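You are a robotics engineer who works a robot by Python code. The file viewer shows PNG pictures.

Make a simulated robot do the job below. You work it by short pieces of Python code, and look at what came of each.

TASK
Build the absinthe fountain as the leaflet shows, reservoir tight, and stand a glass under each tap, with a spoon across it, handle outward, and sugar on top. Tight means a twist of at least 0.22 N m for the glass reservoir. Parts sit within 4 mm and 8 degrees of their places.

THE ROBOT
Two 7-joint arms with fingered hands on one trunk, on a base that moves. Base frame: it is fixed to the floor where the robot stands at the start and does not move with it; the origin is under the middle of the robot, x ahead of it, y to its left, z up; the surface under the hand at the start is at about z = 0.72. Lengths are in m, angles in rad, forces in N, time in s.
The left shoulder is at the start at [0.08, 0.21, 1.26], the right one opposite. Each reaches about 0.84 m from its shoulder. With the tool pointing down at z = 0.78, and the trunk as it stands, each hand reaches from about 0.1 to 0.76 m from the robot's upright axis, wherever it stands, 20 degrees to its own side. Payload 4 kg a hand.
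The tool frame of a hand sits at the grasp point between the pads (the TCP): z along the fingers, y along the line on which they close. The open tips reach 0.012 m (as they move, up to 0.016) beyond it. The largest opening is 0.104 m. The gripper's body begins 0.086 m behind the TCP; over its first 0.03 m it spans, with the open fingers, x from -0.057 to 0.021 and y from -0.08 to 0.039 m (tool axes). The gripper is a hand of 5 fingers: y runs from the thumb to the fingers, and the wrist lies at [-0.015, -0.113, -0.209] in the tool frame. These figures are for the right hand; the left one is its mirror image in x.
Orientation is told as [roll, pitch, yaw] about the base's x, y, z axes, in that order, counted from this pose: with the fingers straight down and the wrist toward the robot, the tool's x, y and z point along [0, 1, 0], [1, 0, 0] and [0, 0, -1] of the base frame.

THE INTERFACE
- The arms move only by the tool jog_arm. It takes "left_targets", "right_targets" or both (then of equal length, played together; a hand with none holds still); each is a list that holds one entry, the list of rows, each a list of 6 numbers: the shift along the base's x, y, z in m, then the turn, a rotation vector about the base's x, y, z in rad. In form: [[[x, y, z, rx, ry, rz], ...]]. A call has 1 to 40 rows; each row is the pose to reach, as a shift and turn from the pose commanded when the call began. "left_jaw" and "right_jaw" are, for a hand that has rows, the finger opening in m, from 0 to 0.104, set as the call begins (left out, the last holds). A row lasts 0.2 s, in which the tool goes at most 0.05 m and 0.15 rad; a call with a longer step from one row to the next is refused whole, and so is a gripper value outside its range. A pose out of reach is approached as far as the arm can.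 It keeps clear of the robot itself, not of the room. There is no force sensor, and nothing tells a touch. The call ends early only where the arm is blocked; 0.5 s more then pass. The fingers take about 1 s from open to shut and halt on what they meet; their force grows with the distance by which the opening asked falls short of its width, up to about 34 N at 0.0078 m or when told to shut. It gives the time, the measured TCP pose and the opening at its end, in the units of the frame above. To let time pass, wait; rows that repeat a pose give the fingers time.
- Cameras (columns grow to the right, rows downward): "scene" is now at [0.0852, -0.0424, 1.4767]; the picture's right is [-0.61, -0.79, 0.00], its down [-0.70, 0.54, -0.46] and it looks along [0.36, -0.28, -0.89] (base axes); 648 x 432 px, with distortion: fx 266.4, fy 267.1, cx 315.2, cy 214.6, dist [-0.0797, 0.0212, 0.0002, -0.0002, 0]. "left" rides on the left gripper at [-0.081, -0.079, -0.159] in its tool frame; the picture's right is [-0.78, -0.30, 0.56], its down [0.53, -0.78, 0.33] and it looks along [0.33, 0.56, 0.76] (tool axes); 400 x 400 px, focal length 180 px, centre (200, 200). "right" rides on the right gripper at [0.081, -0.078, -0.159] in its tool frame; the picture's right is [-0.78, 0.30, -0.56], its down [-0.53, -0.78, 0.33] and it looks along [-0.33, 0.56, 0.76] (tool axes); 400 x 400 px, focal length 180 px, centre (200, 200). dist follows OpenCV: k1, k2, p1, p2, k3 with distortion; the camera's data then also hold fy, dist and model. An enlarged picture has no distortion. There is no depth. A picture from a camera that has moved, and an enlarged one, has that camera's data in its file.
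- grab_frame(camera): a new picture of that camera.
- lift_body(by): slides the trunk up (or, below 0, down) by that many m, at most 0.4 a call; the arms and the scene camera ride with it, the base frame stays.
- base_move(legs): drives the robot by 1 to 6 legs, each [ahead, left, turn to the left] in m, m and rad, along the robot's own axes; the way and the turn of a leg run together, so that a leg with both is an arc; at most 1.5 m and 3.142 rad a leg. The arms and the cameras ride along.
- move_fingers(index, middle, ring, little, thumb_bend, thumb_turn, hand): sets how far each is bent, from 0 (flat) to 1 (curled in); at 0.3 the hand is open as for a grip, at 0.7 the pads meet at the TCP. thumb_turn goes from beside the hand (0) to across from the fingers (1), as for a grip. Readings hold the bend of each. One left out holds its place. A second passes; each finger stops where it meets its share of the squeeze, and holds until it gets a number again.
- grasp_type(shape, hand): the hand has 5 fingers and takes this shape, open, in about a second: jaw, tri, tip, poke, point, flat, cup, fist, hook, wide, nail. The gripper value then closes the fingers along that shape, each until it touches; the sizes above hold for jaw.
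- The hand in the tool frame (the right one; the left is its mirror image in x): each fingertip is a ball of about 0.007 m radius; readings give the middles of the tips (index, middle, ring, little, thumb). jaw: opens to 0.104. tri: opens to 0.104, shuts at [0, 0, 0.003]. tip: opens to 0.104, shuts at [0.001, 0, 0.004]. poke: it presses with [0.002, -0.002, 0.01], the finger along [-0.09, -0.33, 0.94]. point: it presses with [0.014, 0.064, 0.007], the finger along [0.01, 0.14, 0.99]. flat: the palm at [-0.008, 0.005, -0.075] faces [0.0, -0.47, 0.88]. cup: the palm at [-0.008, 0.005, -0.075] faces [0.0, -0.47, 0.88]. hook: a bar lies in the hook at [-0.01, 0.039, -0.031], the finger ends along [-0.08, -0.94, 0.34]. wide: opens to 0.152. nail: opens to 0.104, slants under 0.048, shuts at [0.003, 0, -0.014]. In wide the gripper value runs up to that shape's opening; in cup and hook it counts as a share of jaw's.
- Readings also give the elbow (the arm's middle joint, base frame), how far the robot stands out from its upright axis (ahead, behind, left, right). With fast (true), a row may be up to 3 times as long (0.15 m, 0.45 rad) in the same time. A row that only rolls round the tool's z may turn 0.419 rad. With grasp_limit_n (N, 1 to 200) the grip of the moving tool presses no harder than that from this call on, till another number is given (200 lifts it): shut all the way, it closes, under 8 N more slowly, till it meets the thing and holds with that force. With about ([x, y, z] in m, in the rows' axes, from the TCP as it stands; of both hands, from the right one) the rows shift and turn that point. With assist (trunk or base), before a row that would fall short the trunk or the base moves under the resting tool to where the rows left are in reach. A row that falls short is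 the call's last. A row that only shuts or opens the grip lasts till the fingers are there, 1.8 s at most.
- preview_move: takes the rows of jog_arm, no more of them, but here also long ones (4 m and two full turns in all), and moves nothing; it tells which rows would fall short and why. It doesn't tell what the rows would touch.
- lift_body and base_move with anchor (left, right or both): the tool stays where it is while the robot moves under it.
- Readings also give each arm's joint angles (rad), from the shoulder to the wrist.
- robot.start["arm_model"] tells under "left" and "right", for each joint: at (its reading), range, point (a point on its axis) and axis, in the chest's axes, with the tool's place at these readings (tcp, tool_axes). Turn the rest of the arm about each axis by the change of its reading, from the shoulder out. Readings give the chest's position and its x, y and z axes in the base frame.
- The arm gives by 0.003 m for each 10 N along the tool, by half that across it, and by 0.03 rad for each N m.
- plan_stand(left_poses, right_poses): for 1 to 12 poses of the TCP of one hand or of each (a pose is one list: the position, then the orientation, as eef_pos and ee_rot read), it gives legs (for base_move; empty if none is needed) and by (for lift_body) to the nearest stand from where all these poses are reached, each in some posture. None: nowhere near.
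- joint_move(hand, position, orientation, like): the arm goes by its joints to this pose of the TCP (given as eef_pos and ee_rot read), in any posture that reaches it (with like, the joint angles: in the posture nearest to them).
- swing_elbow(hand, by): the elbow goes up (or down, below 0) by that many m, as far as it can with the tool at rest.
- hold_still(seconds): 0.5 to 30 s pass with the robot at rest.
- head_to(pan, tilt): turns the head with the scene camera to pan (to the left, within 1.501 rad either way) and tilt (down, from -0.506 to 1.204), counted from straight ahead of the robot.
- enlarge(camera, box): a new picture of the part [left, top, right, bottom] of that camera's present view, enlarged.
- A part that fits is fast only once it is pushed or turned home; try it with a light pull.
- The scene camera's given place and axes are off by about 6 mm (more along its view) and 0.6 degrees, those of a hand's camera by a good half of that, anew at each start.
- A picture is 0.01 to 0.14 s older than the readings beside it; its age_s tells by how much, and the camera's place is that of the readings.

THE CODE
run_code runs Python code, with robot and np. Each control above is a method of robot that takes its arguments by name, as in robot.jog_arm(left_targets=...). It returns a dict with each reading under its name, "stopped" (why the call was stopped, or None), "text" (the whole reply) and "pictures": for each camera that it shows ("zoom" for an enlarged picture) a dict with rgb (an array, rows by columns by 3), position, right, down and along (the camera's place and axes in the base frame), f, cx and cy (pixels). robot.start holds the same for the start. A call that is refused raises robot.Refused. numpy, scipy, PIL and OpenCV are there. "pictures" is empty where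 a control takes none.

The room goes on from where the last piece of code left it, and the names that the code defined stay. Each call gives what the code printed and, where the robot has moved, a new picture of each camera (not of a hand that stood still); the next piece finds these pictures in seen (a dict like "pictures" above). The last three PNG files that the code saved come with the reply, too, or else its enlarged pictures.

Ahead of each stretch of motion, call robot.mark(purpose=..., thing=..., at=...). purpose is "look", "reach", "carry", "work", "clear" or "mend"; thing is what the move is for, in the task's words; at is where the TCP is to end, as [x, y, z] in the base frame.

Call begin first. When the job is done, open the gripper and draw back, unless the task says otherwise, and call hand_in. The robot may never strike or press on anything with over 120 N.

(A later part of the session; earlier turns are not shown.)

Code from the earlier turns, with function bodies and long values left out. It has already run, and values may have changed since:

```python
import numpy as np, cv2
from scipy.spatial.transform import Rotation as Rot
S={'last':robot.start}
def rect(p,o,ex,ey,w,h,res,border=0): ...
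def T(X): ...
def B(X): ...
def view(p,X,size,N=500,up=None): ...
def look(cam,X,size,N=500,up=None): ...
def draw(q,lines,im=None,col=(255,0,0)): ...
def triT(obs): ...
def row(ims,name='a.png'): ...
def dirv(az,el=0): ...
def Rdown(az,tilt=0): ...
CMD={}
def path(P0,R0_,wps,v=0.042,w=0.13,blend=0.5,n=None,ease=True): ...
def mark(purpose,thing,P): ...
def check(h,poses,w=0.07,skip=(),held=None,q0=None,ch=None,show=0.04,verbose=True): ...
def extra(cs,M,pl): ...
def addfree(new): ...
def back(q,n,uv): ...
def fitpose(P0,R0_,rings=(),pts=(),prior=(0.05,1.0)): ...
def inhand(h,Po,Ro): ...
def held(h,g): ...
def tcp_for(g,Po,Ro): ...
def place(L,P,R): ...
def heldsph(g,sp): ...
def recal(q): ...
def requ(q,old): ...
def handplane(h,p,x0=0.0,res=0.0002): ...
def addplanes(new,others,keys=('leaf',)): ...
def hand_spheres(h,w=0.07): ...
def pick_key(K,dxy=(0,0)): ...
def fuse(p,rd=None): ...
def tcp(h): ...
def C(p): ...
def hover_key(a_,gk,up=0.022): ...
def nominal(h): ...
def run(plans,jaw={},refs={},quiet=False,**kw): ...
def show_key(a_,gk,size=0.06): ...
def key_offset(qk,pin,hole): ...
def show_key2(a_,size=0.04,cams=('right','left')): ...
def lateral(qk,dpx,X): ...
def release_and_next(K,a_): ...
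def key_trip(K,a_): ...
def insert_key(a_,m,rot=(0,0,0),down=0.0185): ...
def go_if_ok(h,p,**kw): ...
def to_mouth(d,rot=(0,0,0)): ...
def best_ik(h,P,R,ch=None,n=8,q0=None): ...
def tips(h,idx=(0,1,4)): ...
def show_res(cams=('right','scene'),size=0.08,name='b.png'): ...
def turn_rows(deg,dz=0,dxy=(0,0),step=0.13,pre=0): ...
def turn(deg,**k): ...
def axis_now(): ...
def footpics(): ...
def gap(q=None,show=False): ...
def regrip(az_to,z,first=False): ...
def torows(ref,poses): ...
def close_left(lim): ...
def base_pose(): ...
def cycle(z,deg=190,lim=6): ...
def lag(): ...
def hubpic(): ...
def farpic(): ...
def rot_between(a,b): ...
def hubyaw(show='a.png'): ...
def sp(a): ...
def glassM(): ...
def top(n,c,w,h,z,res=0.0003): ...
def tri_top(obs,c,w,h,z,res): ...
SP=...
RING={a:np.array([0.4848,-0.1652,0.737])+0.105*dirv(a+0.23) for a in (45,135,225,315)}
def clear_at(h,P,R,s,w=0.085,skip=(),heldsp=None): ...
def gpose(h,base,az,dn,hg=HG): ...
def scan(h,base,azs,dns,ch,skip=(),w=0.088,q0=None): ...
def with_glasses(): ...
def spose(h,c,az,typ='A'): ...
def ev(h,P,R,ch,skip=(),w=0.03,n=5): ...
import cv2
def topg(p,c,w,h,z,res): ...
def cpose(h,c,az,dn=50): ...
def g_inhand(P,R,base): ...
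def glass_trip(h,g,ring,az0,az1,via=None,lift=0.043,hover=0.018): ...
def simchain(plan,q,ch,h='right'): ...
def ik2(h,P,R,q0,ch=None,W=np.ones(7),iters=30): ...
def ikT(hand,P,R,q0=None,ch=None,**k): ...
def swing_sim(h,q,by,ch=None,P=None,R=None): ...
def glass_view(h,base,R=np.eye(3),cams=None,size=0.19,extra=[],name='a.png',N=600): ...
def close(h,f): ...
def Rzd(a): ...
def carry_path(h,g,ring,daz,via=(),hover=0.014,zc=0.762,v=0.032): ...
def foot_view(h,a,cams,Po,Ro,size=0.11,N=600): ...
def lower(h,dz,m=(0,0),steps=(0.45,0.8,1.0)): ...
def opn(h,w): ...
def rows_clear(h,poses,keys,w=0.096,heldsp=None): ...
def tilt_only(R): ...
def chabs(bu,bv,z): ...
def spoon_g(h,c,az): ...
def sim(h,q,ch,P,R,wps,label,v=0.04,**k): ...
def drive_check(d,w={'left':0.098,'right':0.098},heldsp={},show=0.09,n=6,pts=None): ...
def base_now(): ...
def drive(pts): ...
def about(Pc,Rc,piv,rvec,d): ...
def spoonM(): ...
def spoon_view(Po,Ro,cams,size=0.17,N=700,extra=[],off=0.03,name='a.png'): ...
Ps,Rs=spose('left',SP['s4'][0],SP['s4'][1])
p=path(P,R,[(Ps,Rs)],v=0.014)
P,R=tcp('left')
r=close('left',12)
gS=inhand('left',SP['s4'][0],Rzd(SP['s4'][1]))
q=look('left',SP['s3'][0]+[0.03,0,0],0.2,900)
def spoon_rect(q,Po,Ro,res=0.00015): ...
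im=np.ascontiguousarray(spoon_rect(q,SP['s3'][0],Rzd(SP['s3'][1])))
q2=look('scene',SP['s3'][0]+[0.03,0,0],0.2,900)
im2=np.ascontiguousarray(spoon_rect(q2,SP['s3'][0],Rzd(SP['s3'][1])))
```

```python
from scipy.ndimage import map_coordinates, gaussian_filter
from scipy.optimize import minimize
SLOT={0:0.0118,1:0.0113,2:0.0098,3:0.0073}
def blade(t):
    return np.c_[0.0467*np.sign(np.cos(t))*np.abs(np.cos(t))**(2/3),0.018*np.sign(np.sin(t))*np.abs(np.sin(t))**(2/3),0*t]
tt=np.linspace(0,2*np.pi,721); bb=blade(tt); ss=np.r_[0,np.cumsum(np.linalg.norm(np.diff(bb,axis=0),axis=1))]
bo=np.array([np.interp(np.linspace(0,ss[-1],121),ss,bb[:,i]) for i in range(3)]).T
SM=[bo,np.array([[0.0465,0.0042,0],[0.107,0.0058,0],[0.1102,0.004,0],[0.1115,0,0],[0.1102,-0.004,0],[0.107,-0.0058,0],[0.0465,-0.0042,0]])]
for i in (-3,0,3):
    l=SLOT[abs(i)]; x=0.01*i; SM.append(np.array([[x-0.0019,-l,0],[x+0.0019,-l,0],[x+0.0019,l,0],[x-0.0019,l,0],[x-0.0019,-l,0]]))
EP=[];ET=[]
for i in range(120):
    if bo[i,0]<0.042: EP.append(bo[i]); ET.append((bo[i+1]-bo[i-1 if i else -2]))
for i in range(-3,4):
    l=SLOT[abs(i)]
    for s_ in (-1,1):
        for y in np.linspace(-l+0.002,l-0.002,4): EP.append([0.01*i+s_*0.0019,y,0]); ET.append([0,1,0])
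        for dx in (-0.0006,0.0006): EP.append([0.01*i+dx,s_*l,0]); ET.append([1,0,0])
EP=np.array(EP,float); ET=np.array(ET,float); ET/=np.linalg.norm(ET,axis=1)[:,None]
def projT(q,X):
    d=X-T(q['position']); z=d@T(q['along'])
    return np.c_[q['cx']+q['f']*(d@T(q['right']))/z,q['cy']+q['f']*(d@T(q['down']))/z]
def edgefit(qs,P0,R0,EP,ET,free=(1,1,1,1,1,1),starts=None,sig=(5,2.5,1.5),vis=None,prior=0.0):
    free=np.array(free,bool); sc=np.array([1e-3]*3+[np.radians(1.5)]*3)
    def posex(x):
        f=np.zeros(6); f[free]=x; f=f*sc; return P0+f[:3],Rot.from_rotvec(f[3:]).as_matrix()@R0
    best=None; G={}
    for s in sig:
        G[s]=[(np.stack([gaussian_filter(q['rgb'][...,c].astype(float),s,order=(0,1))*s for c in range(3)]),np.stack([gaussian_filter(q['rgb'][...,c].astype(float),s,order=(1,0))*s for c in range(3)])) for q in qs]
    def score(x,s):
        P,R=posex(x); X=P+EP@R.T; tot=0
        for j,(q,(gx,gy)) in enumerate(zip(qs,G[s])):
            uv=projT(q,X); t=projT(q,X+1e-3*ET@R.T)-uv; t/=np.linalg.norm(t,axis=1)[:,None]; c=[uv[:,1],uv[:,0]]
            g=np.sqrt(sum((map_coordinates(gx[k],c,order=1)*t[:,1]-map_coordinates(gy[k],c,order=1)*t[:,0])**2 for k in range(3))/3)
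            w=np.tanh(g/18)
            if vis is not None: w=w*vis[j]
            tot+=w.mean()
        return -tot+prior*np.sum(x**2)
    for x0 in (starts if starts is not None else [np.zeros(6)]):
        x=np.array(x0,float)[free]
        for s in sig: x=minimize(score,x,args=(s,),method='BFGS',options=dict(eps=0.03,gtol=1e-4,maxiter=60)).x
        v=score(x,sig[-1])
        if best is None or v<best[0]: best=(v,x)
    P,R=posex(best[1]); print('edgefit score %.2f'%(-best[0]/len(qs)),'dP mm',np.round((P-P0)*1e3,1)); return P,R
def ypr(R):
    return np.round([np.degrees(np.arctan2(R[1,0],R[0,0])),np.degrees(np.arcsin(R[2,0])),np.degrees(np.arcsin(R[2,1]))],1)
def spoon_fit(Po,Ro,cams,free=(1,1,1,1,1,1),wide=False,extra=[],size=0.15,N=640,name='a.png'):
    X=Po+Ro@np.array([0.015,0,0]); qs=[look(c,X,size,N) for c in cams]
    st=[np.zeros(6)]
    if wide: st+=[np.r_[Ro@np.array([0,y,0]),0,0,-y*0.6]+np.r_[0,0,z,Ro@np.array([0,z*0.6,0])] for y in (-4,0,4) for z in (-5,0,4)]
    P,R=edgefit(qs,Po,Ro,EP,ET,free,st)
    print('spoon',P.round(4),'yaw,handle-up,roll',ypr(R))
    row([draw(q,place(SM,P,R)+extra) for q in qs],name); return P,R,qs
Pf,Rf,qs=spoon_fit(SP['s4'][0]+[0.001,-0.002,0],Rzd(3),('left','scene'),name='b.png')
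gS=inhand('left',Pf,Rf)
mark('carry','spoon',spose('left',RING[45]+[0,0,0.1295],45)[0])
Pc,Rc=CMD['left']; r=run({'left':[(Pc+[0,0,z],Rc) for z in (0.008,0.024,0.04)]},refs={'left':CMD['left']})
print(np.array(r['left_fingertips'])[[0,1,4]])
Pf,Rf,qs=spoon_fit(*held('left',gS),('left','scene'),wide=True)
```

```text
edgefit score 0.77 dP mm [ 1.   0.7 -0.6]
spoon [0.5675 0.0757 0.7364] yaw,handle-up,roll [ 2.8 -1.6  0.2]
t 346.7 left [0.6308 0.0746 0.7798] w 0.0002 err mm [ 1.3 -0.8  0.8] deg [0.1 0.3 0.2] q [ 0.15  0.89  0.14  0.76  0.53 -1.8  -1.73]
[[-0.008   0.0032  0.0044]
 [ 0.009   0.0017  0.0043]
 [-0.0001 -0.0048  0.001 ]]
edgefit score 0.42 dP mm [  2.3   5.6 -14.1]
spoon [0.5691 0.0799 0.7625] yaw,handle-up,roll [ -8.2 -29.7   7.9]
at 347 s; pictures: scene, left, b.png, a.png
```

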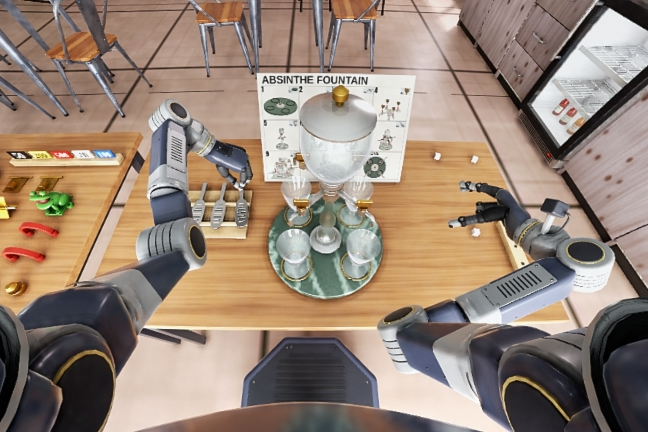

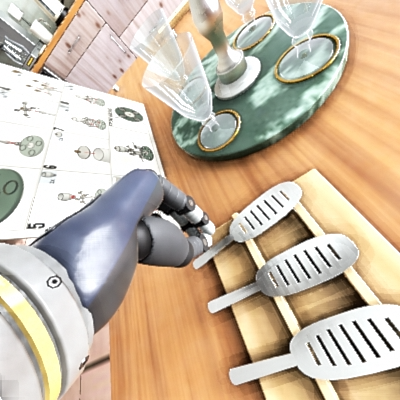

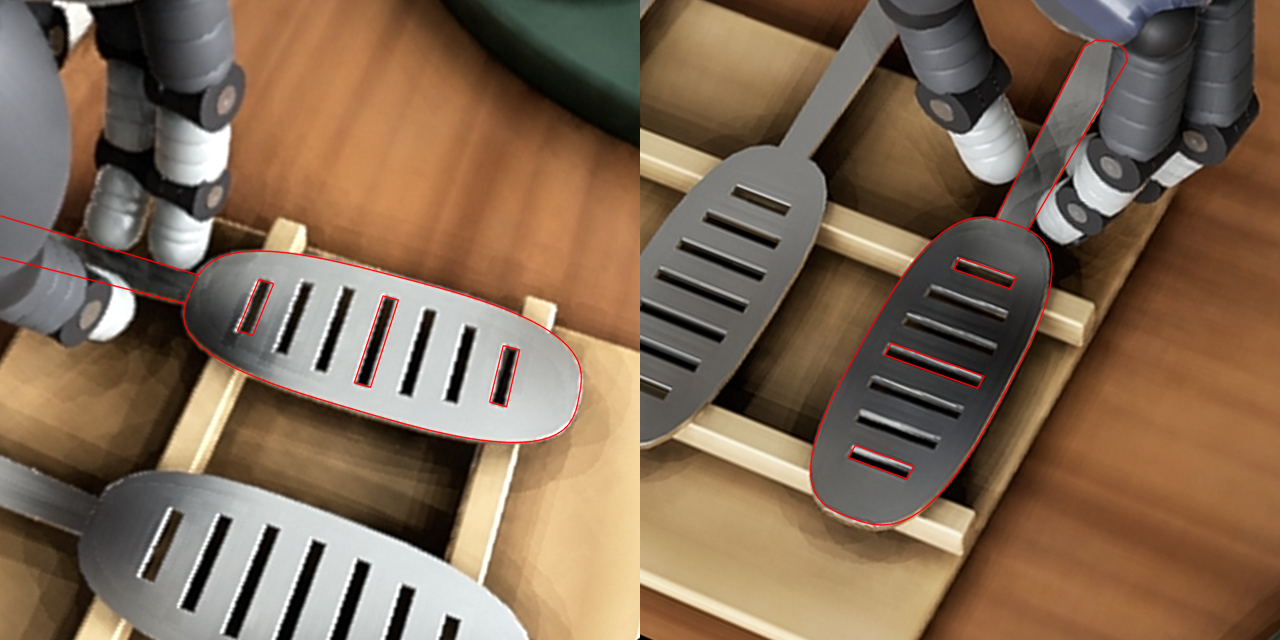

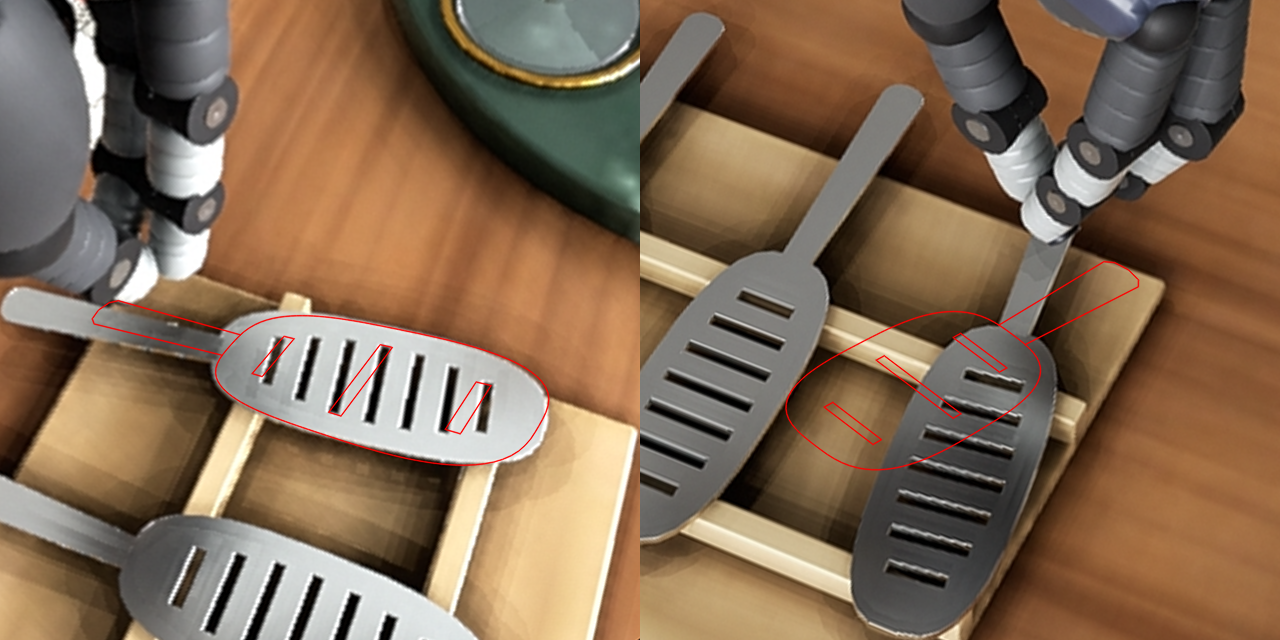

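```python
Pf,Rf,qs=spoon_fit(np.array([0.567,0.068,0.737]),Rzd(8),('left','scene'),free=(1,1,1,0,0,1),wide=True)
for k in ('s3','s2'):
    spoon_fit(SP[k][0],Rzd(0),('left','scene'),free=(1,1,1,0,0,1),name='c.png')
Xc=np.array([0.642,0.05,0.7235]); qa=look('left',Xc,0.06,500); qb=look('scene',Xc,0.06,500)
row([qa['rgb'],qb['rgb']],'b.png')
```

```text
edgefit score 0.80 dP mm [-0.   0.7 -0.9]
spoon [0.567  0.0687 0.7361] yaw,handle-up,roll [8.3 0.  0. ]
edgefit score 0.82 dP mm [ 1.1  0.1 -1.9]
spoon [0.5632 0.1351 0.7351] yaw,handle-up,roll [0.3 0.  0. ]
edgefit score 0.66 dP mm [ 1.1  0.6 -1.7]
spoon [0.563  0.1954 0.7353] yaw,handle-up,roll [0.2 0.  0. ]
at 347 s; pictures: a.png, c.png, b.png
```

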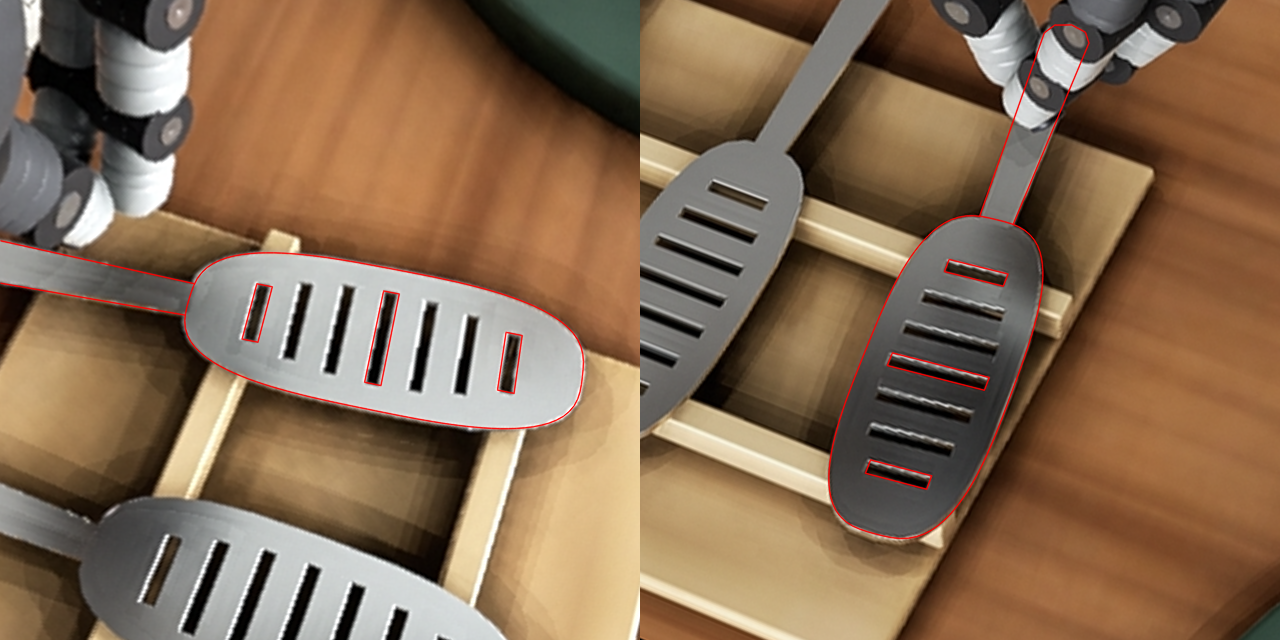

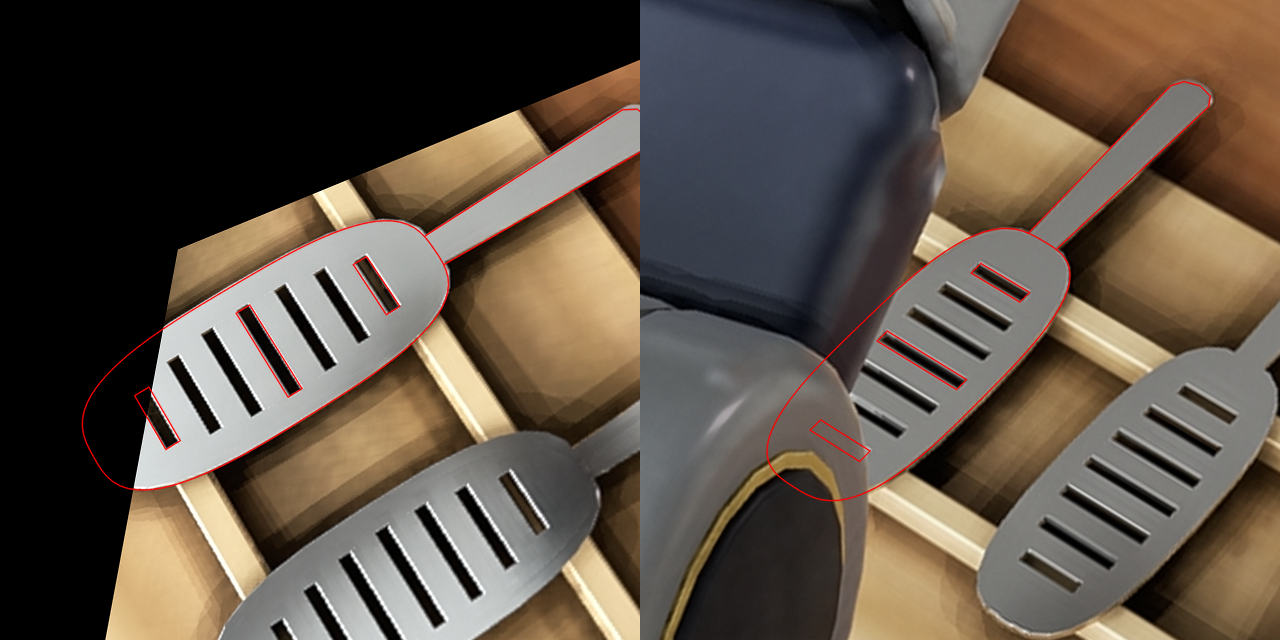

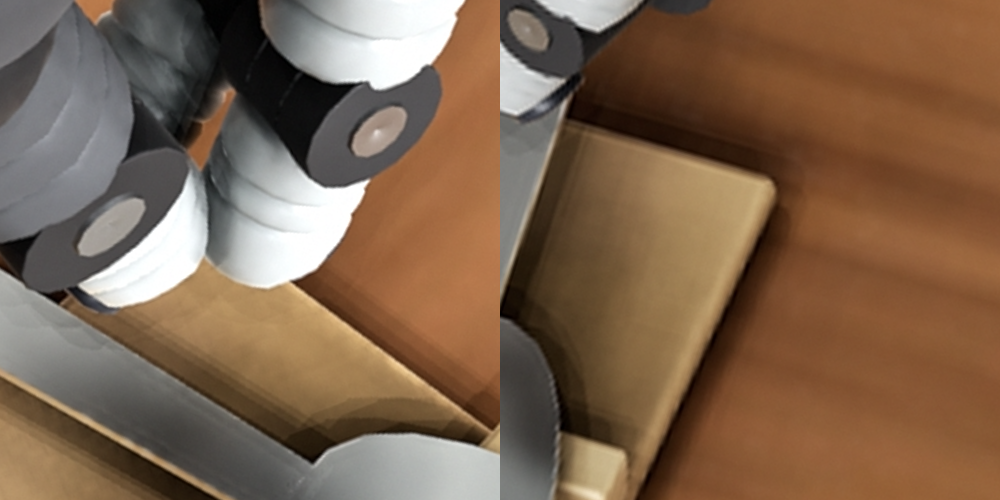

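```python
SP['s4']=(np.array([0.567,0.0687,0.736]),8.3)
SP['s3']=(np.array([0.5628,0.1351,0.736]),0.3); SP['s2']=(np.array([0.5626,0.1952,0.736]),0.2); SP['s1']=(np.array([0.5624,0.255,0.736]),0.1)
DG=0.063; TILT=6
def spose(h,c,az,dz=0.0005,tilt=None):
    t=np.radians(TILT if tilt is None else tilt)
    R=Rdown(az+(-90 if h=='left' else 90)); R=Rot.from_rotvec(-t*dirv(az+90)).as_matrix()@R
    return np.array(c)+DG*dirv(az)+[0,0,dz],R
Ps,Rs=spose('left',*SP['s4']); print(Ps,Rs[:,2],'index dir',-Rs[:,0])
P,R=tcp('left'); p=path(P,R,[(Ps+[0,0,0.022],Rs),(Ps,Rs)],v=0.012,w=0.08)
print(len(p)); check('left',p,w=0.028,skip=('table','spoons'),show=0.06)
mark('mend','spoon',Ps)
r=run({'left':p},refs={'left':(P,R)},jaw={'left':0.026})
def tips_vs(h,Po,Ro):
    P,R=tcp(h); print('tips in spoon axes mm',[np.round(Ro.T@(P+R@np.array(t)-Po)*1e3,1).tolist() for t in np.array(S['last'][h+'_fingertips'])[[0,1,4]]])
Pf,Rf,qs=spoon_fit(SP['s4'][0],Rzd(8.3),('left','scene'),extra=tips('left'))
tips_vs('left',Pf,Rzd(8.3))
```

```text
[0.6293 0.0778 0.7365] [ 0.1034  0.0151 -0.9945] index dir [-0.9841 -0.1436 -0.1045]
7
left 7 rows; ik err 0.000 max dq 0.08 marg 0.22 | end q=[ 0.14  0.72  0.18  0.93  0.54 -1.62 -1.7 ] ep=0.000 er=0.00 marg=0.39 elbow=[0.32 0.11 0.91] wrist=[0.61 0.19 0.95]
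   near: ['leaflet/hand 50mm r6 s5']
t 348.3 left [0.6286 0.0784 0.7386] w 0.0263 err mm [-0.8  0.6  2.1] deg [-0.5 -0.1 -0.2] q [ 0.14  0.71  0.18  0.94  0.55 -1.62 -1.71]
edgefit score 0.71 dP mm [-0.5 -0.1 -0.1]
spoon [0.5665 0.0686 0.7359] yaw,handle-up,roll [ 8.2  0.  -1.1]
tips in spoon axes mm [[54.7, -19.4, -2.1], [72.3, -19.4, -0.5], [63.3, 21.3, 0.1]]
at 348 s; pictures: scene, left, a.png
```

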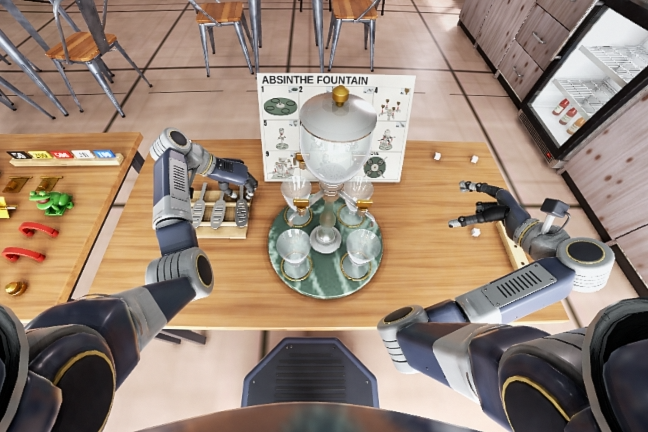

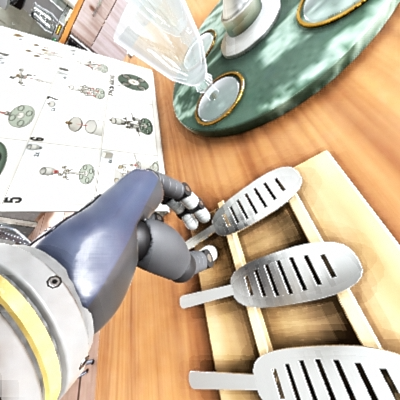

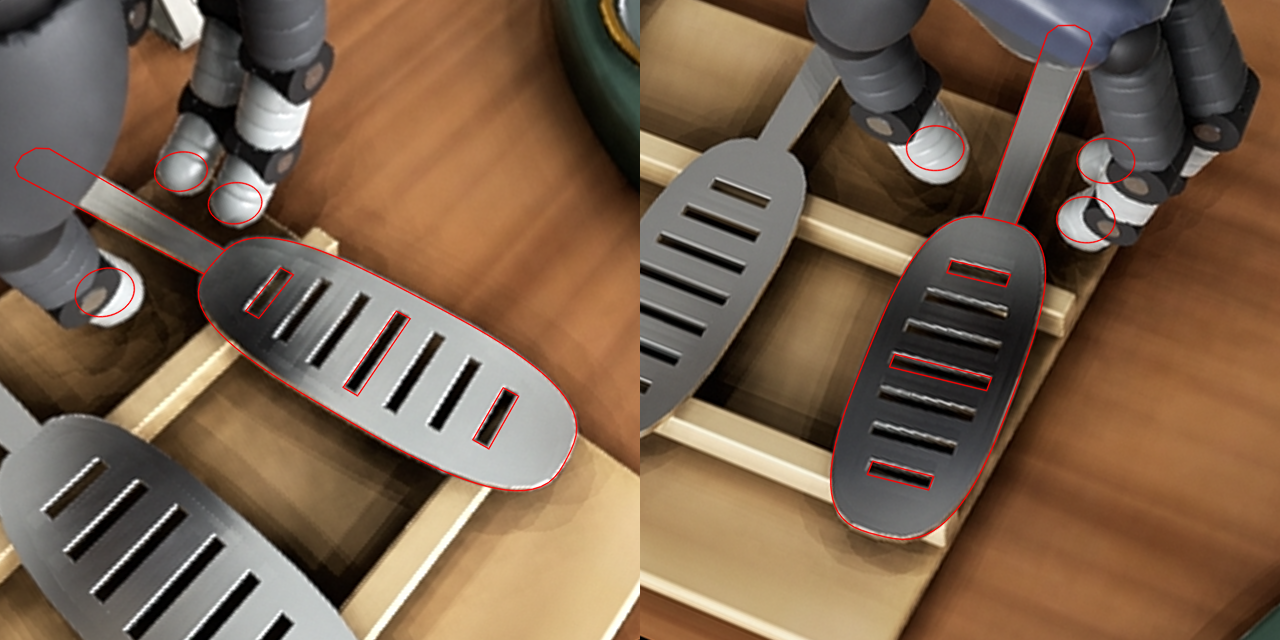

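```python
Pc,Rc=CMD['left']; tg=(Pc+np.array([0.0005,-0.0005,-0.0024]),Rc)
r=run({'left':[tg,tg]},refs={'left':CMD['left']},jaw={'left':0.018})
Pf,Rf,qs=spoon_fit(SP['s4'][0],Rzd(8.3),('left','scene'),extra=tips('left'))
tips_vs('left',Pf,Rzd(8.3))
```

```text
t 349.2 left [0.6285 0.0776 0.7366] w 0.0221 err mm [-1.4  0.4  2.5] deg [-0.5 -0.  -0.2] q [ 0.14  0.71  0.18  0.92  0.55 -1.62 -1.71]
edgefit score 0.72 dP mm [  0.9 -11.5  -0.1]
spoon [0.5679 0.0572 0.7359] yaw,handle-up,roll [13.7  0.3 -0.2]
tips in spoon axes mm [[55.8, -3.2, -2.0], [71.5, -1.7, 0.2], [61.2, 18.3, 0.4]]
at 349 s; pictures: scene, left, a.png
```

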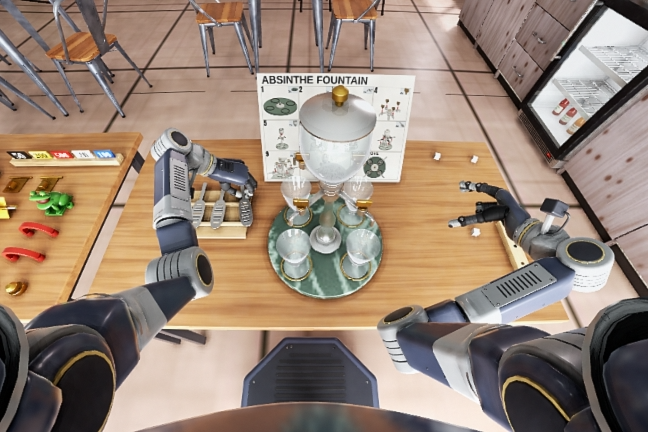

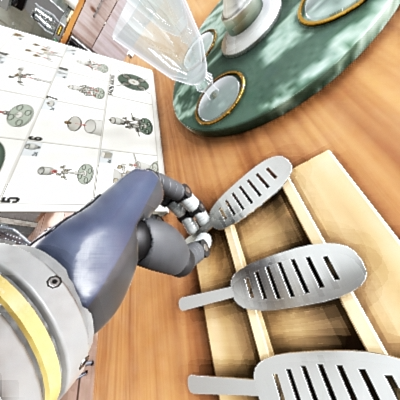

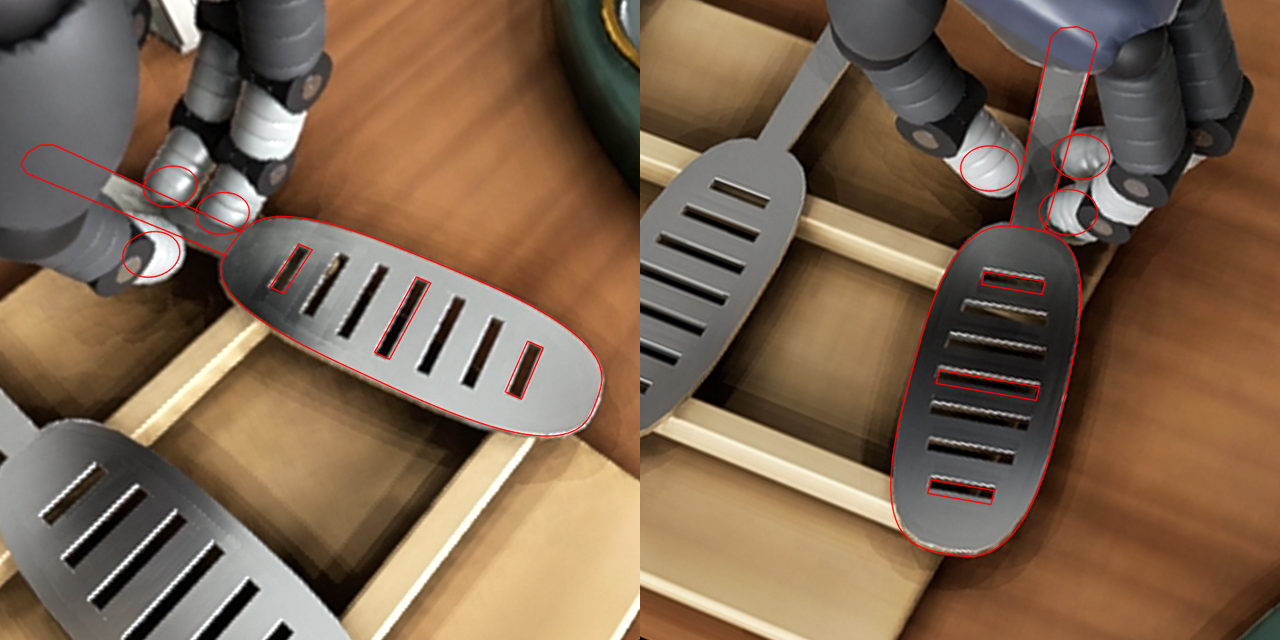

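```python
print(S['last']['text'])
X=np.array([0.6285,0.074,0.731])
qa=look('left',X,0.06,600); qb=look('scene',X,0.06,600); qc=look('right',X,0.08,600)
row([qa['rgb'],qb['rgb'],qc['rgb']],'a.png')
Xc=np.array([0.478,0.048,0.724]); qq_=[look(c,Xc,0.05,450) for c in ('left','scene')]+[view(C('s7_left'),Xc,0.05,450),view(C('s8_left'),Xc,0.05,450)]
row([q['rgb'] for q in qq_],'b.png')
```

```text
t: 349.2
left_eef_pos: [0.604, -0.1923, 0.7362]
left_ee_rot: [0.103, -0.009, -1.859]
left_width: 0.0221
left_shape: tri
left_bend: [0.66, 0.67, 0.98, 0.99, 0.64, 1.0]
left_fingertips: [[-0.0073, 0.0147, 0.0021], [0.0085, 0.0132, 0.0015], [0.0247, -0.0068, -0.06], [0.0363, -0.0082, -0.0659], [-0.0017, -0.0068, 0.0]]
left_joint angles: [0.141, 0.712, 0.182, 0.922, 0.546, -1.616, -1.712]
left_elbow: [0.334, -0.0381, 0.9091]
right_eef_pos: [0.2595, -0.6246, 0.8847]
right_ee_rot: [0.962, 0.001, -0.952]
right_width: 0.0981
right_shape: tri
right_bend: [0.31, 0.31, 0.95, 0.96, 0.33, 0.97]
right_fingertips: [[0.0091, 0.0572, 0.0027], [-0.0076, 0.0563, 0.0035], [-0.0247, -0.0085, -0.0553], [-0.036, -0.0092, -0.0616], [-0.0001, -0.0583, 0.002]]
right_joint angles: [-0.169, 0.326, 1.285, 1.881, 0.782, -1.717, -0.042]
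right_elbow: [0.0764, -0.3691, 0.8662]
left joints allow a turn about the tool's z of: [1.047, -4.014]
trunk travel left (down, up): [-0.525, 0.315]
robot x, y, heading: [-0.002, -0.1399, -0.432]
stands out: [0.627, 0.27, 0.375, 0.489]
chest position: [0.0021, -0.1391, 1.1497]
chest axes: [[0.9072, -0.4208, -0.002], [0.4208, 0.9072, 0.0005], [0.0016, -0.0013, 1.0]]
head pan, tilt: [0.0, 1.002]
at 349 s; pictures: a.png, b.png
```

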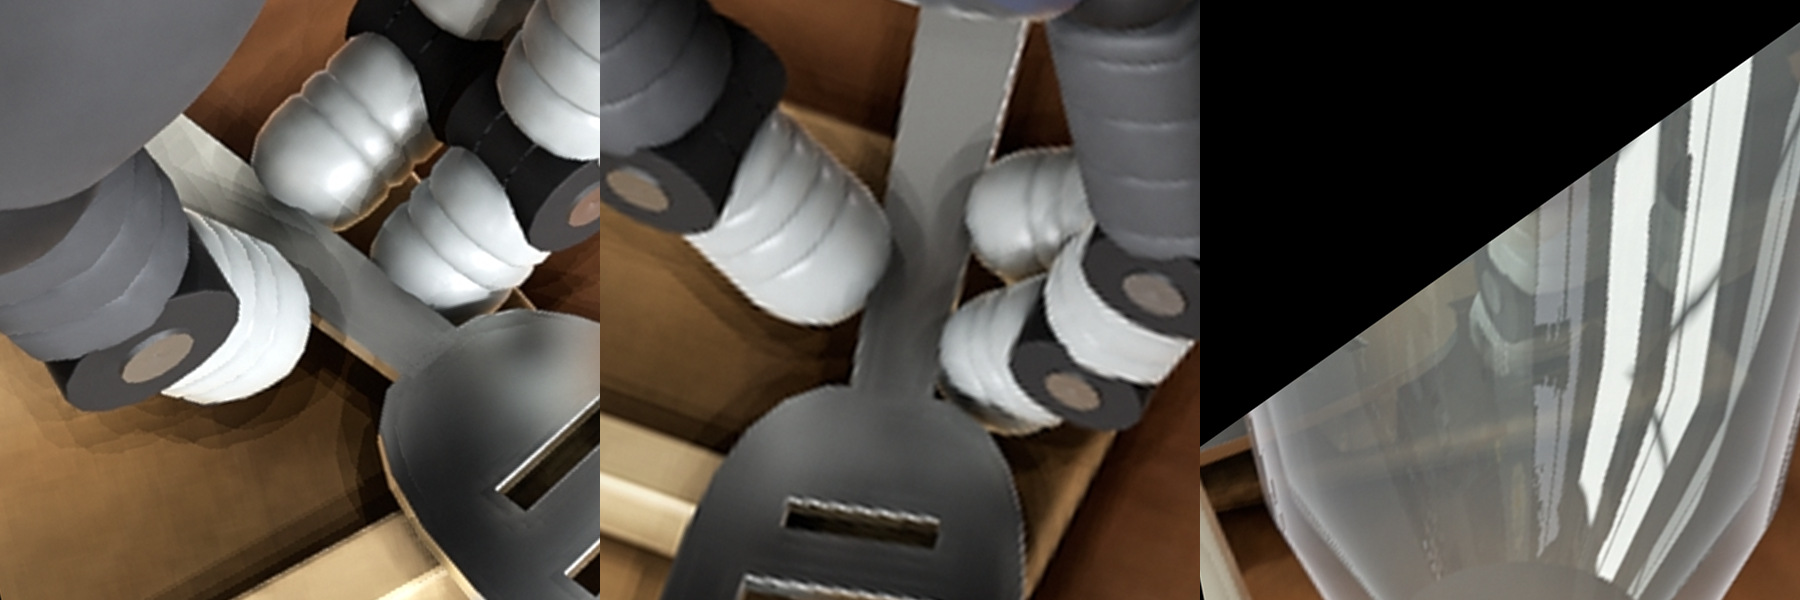

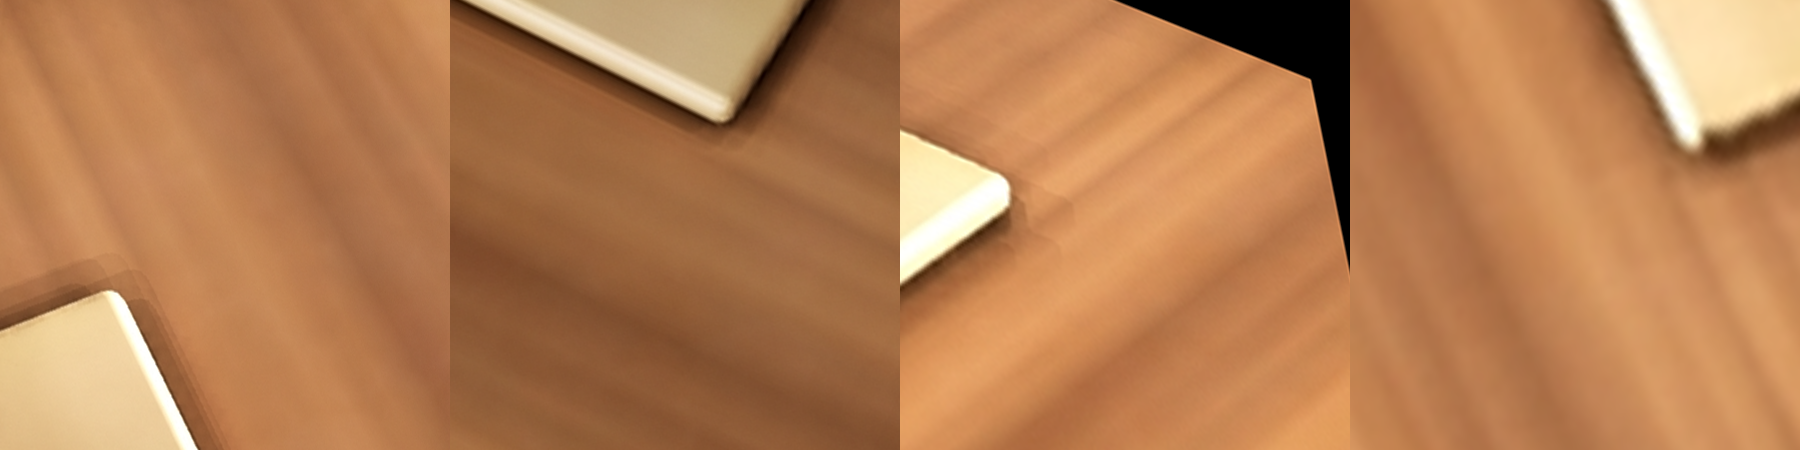

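```python
print(triT(list(zip(qq_,[(110,293),(272,100),(100,175),(350,133)]))))
print(triT(list(zip(qq_[:3],[(110,293),(272,100),(100,175)]))))
Xr=np.array([0.53,0.058,0.733]); q1=look('left',Xr,0.06,500); 
Xb=np.array([0.642,0.17,0.725]); q2=look('left',Xb,0.1,500); q3=look('scene',np.array([0.642,0.27,0.725]),0.06,500)
q4=view(C('s7_left'),np.array([0.53,0.275,0.727]),0.06,600); q5=view(C('s7_left'),np.array([0.54,0.077,0.73]),0.08,600)
row([q4['rgb'],q5['rgb']],'b.png')
im=[top(q,(0.58,0.13),0.2,0.2,0.7235,0.00035) for q in (look('left',np.array([0.58,0.13,0.73]),0.3,900),look('scene',np.array([0.58,0.13,0.73]),0.3,900),C('s7_left'))]
row(im,'a.png')
```

```text
(array([0.4938, 0.0513, 0.7259]), array([0.7506, 0.5294, 0.4496, 1.151 ]))
(array([0.4935, 0.0512, 0.7257]), array([0.5716, 0.4075, 0.2214]))
at 349 s; pictures: b.png, a.png
```

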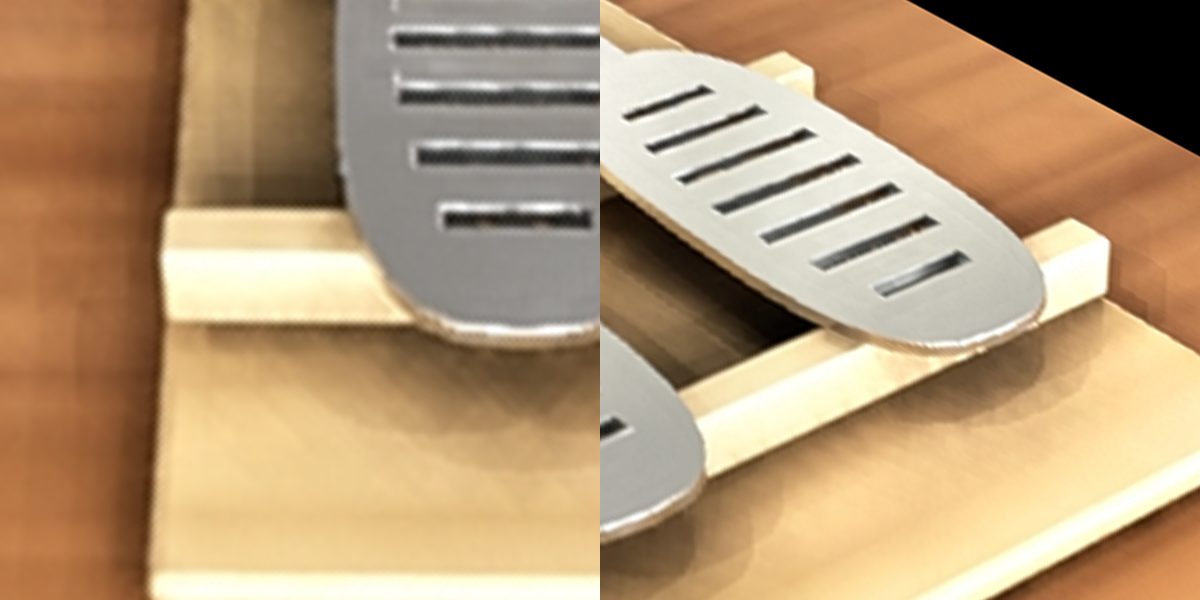

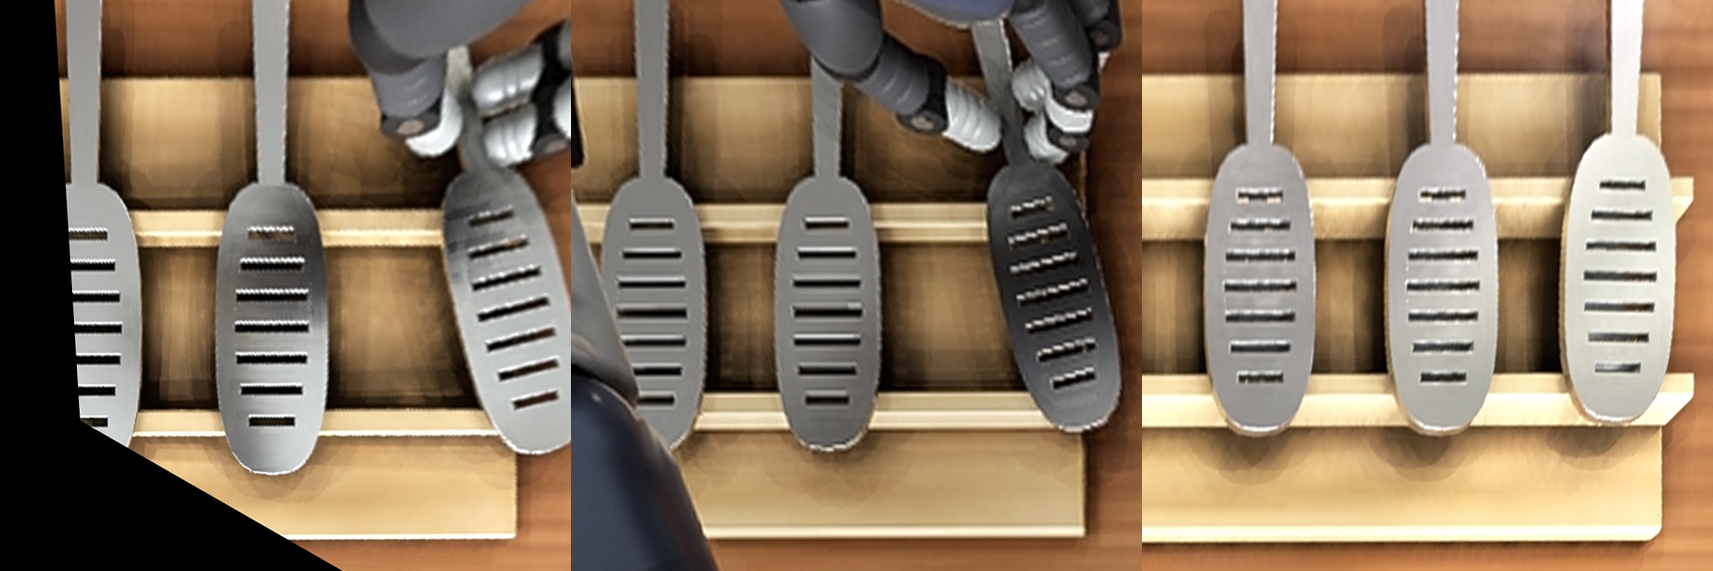

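```python
TILT=0
Pc,Rc=CMD['left']
r=run({'left':[(Pc+[0,-0.001,z],Rc) for z in (0.004,0.008,0.009)]},refs={'left':CMD['left']},jaw={'left':0.028})
print(np.array(r['left_fingertips'])[[0,1,4]])
Pf,Rf,qs=spoon_fit(np.array([0.5679,0.0572,0.736]),Rzd(13.7),('left','scene'),extra=tips('left'))
az=ypr(Rf)[0]; tips_vs('left',Pf,Rzd(az))
```

```text
t 350.3 left [0.6295 0.0777 0.7415] w 0.0272 err mm [-0.3  1.4 -1.6] deg [-0.3 -0.  -0.3] q [ 0.14  0.71  0.18  0.95  0.55 -1.63 -1.7 ]
[[-0.0087  0.0195  0.0043]
 [ 0.0081  0.0187  0.0026]
 [ 0.     -0.0175  0.0021]]
edgefit score 0.77 dP mm [ 1.1  0.2 -0.8]
spoon [0.569  0.0574 0.7352] yaw,handle-up,roll [14.7 -0.  -1. ]
tips in spoon axes mm [[53.2, -14.2, 1.2], [69.7, -15.3, 4.7], [65.9, 21.6, 4.1]]
at 350 s; pictures: scene, left, a.png
```

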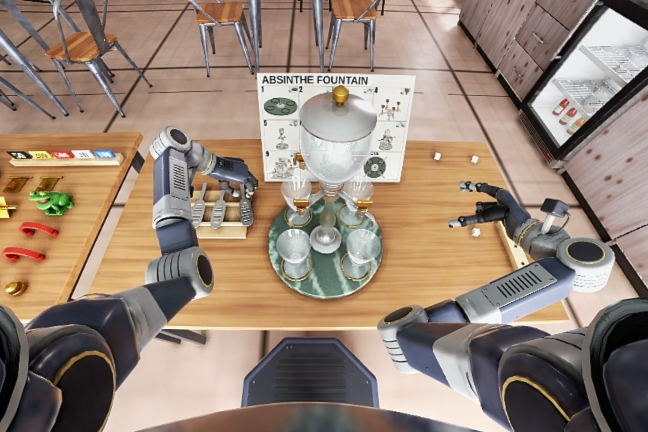

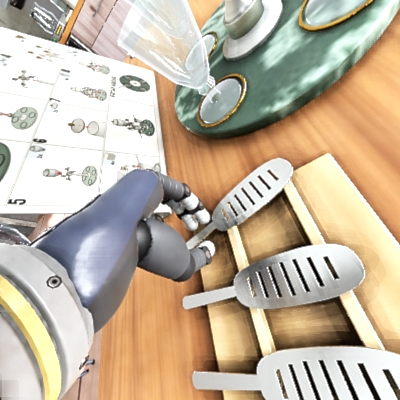

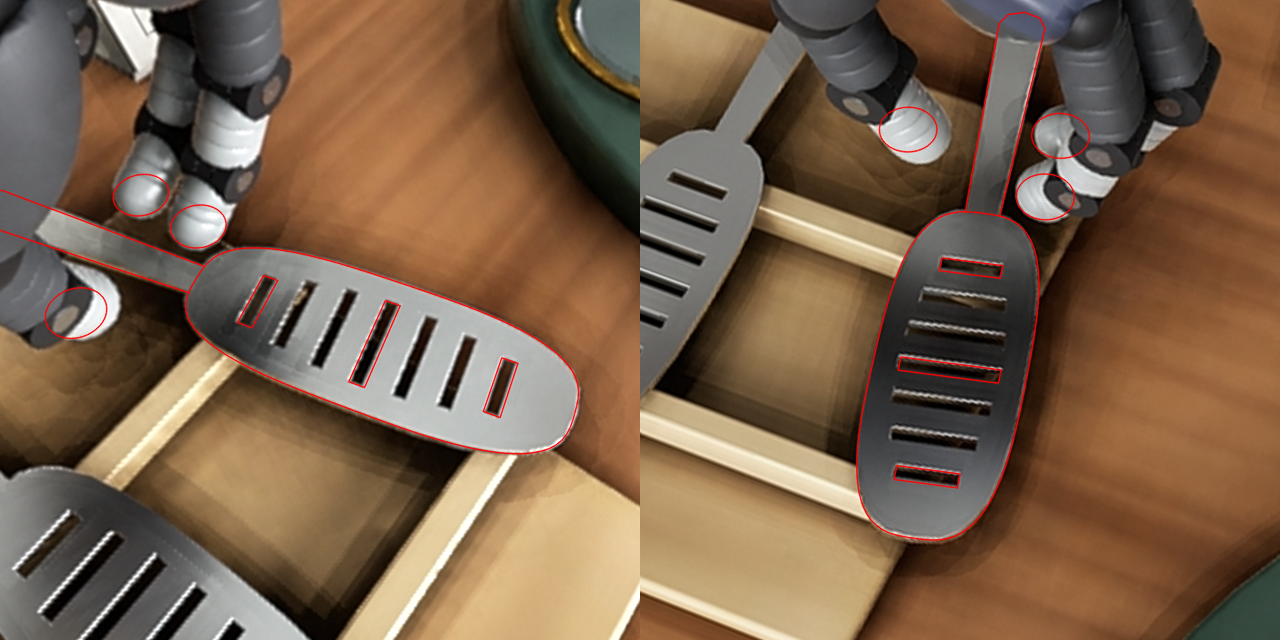

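```python
SP['s4']=(np.array([0.569,0.0574,0.7357]),14.7); DG=0.064
Ps,Rs=spose('left',*SP['s4'],dz=0.0021)
P,R=tcp('left'); Pc,Rc=CMD['left']
p=path(P,R,[(Ps+[0,0,0.002],Rs),(Ps,Rs)],v=0.006,w=0.06); print(len(p))
r=run({'left':p},refs={'left':(P,R)})
print(np.array(r['left_fingertips'])[[0,1,4]])
Pf,Rf,qs=spoon_fit(SP['s4'][0],Rzd(14.7),('left','scene'),extra=tips('left'))
az=ypr(Rf)[0]; tips_vs('left',Pf,Rzd(az))
```

```text
5
t 351.8 left [0.6301 0.072  0.7391] w 0.0293 err mm [-0.8 -1.6  1.3] deg [-0.  -0.1  0.3] q [ 0.13  0.74  0.19  0.89  0.52 -1.61 -1.55]
[[-0.0078  0.0214  0.0041]
 [ 0.0081  0.021   0.0051]
 [-0.0001 -0.022   0.0031]]
edgefit score 0.78 dP mm [-0.8 -0.4  0.8]
spoon [0.5682 0.057  0.7365] yaw,handle-up,roll [14.5 -0.2 -1. ]
tips in spoon axes mm [[56.1, -22.5, -1.4], [72.0, -21.9, -2.4], [63.4, 21.0, -0.5]]
at 352 s; pictures: scene, left, a.png
```

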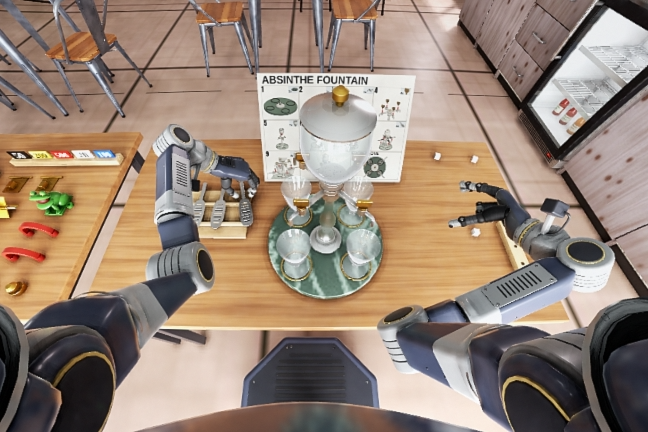

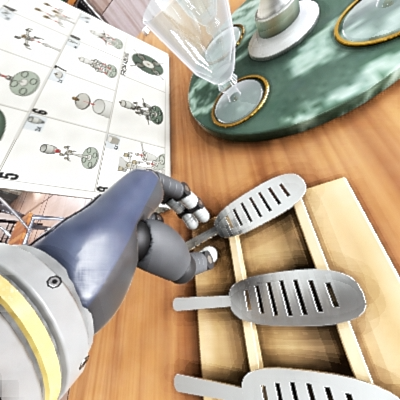

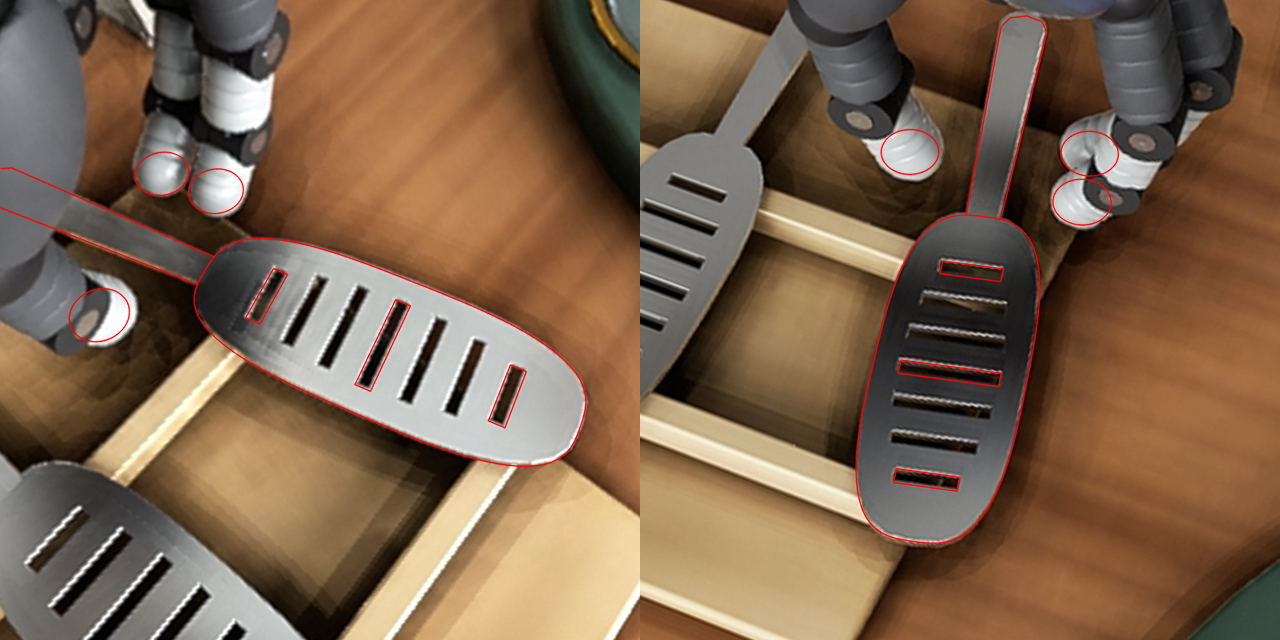

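```python
r=close('left',9); print(r['left_bend'])
Pf,Rf,qs=spoon_fit(SP['s4'][0],Rzd(14.7),('left','scene'),extra=tips('left'))
tips_vs('left',Pf,Rf)
X=tcp('left')[0]+[0,0,-0.004]
row([look('left',X,0.05,600)['rgb'],look('scene',X,0.05,600)['rgb']],'b.png')
```

```text
t 353.1 left [0.6304 0.072  0.7392] w 0.003 err mm [-0.5 -1.7  1.4] deg [-0.  -0.1  0.2] q [ 0.13  0.74  0.19  0.89  0.52 -1.61 -1.55]
[[-0.0084  0.007   0.0046]
 [ 0.0095  0.0074  0.004 ]
 [-0.0002 -0.012   0.0032]]
[0.69, 0.69, 0.96, 0.97, 0.68, 1.0]
edgefit score 0.80 dP mm [-0.7  0.7  0.6]
spoon [0.5683 0.0581 0.7363] yaw,handle-up,roll [14.7 -0.3 -0.3]
tips in spoon axes mm [[55.2, -9.4, -1.4], [73.1, -9.7, -0.7], [63.3, 9.7, 0.1]]
at 353 s; pictures: scene, left, a.png, b.png
```

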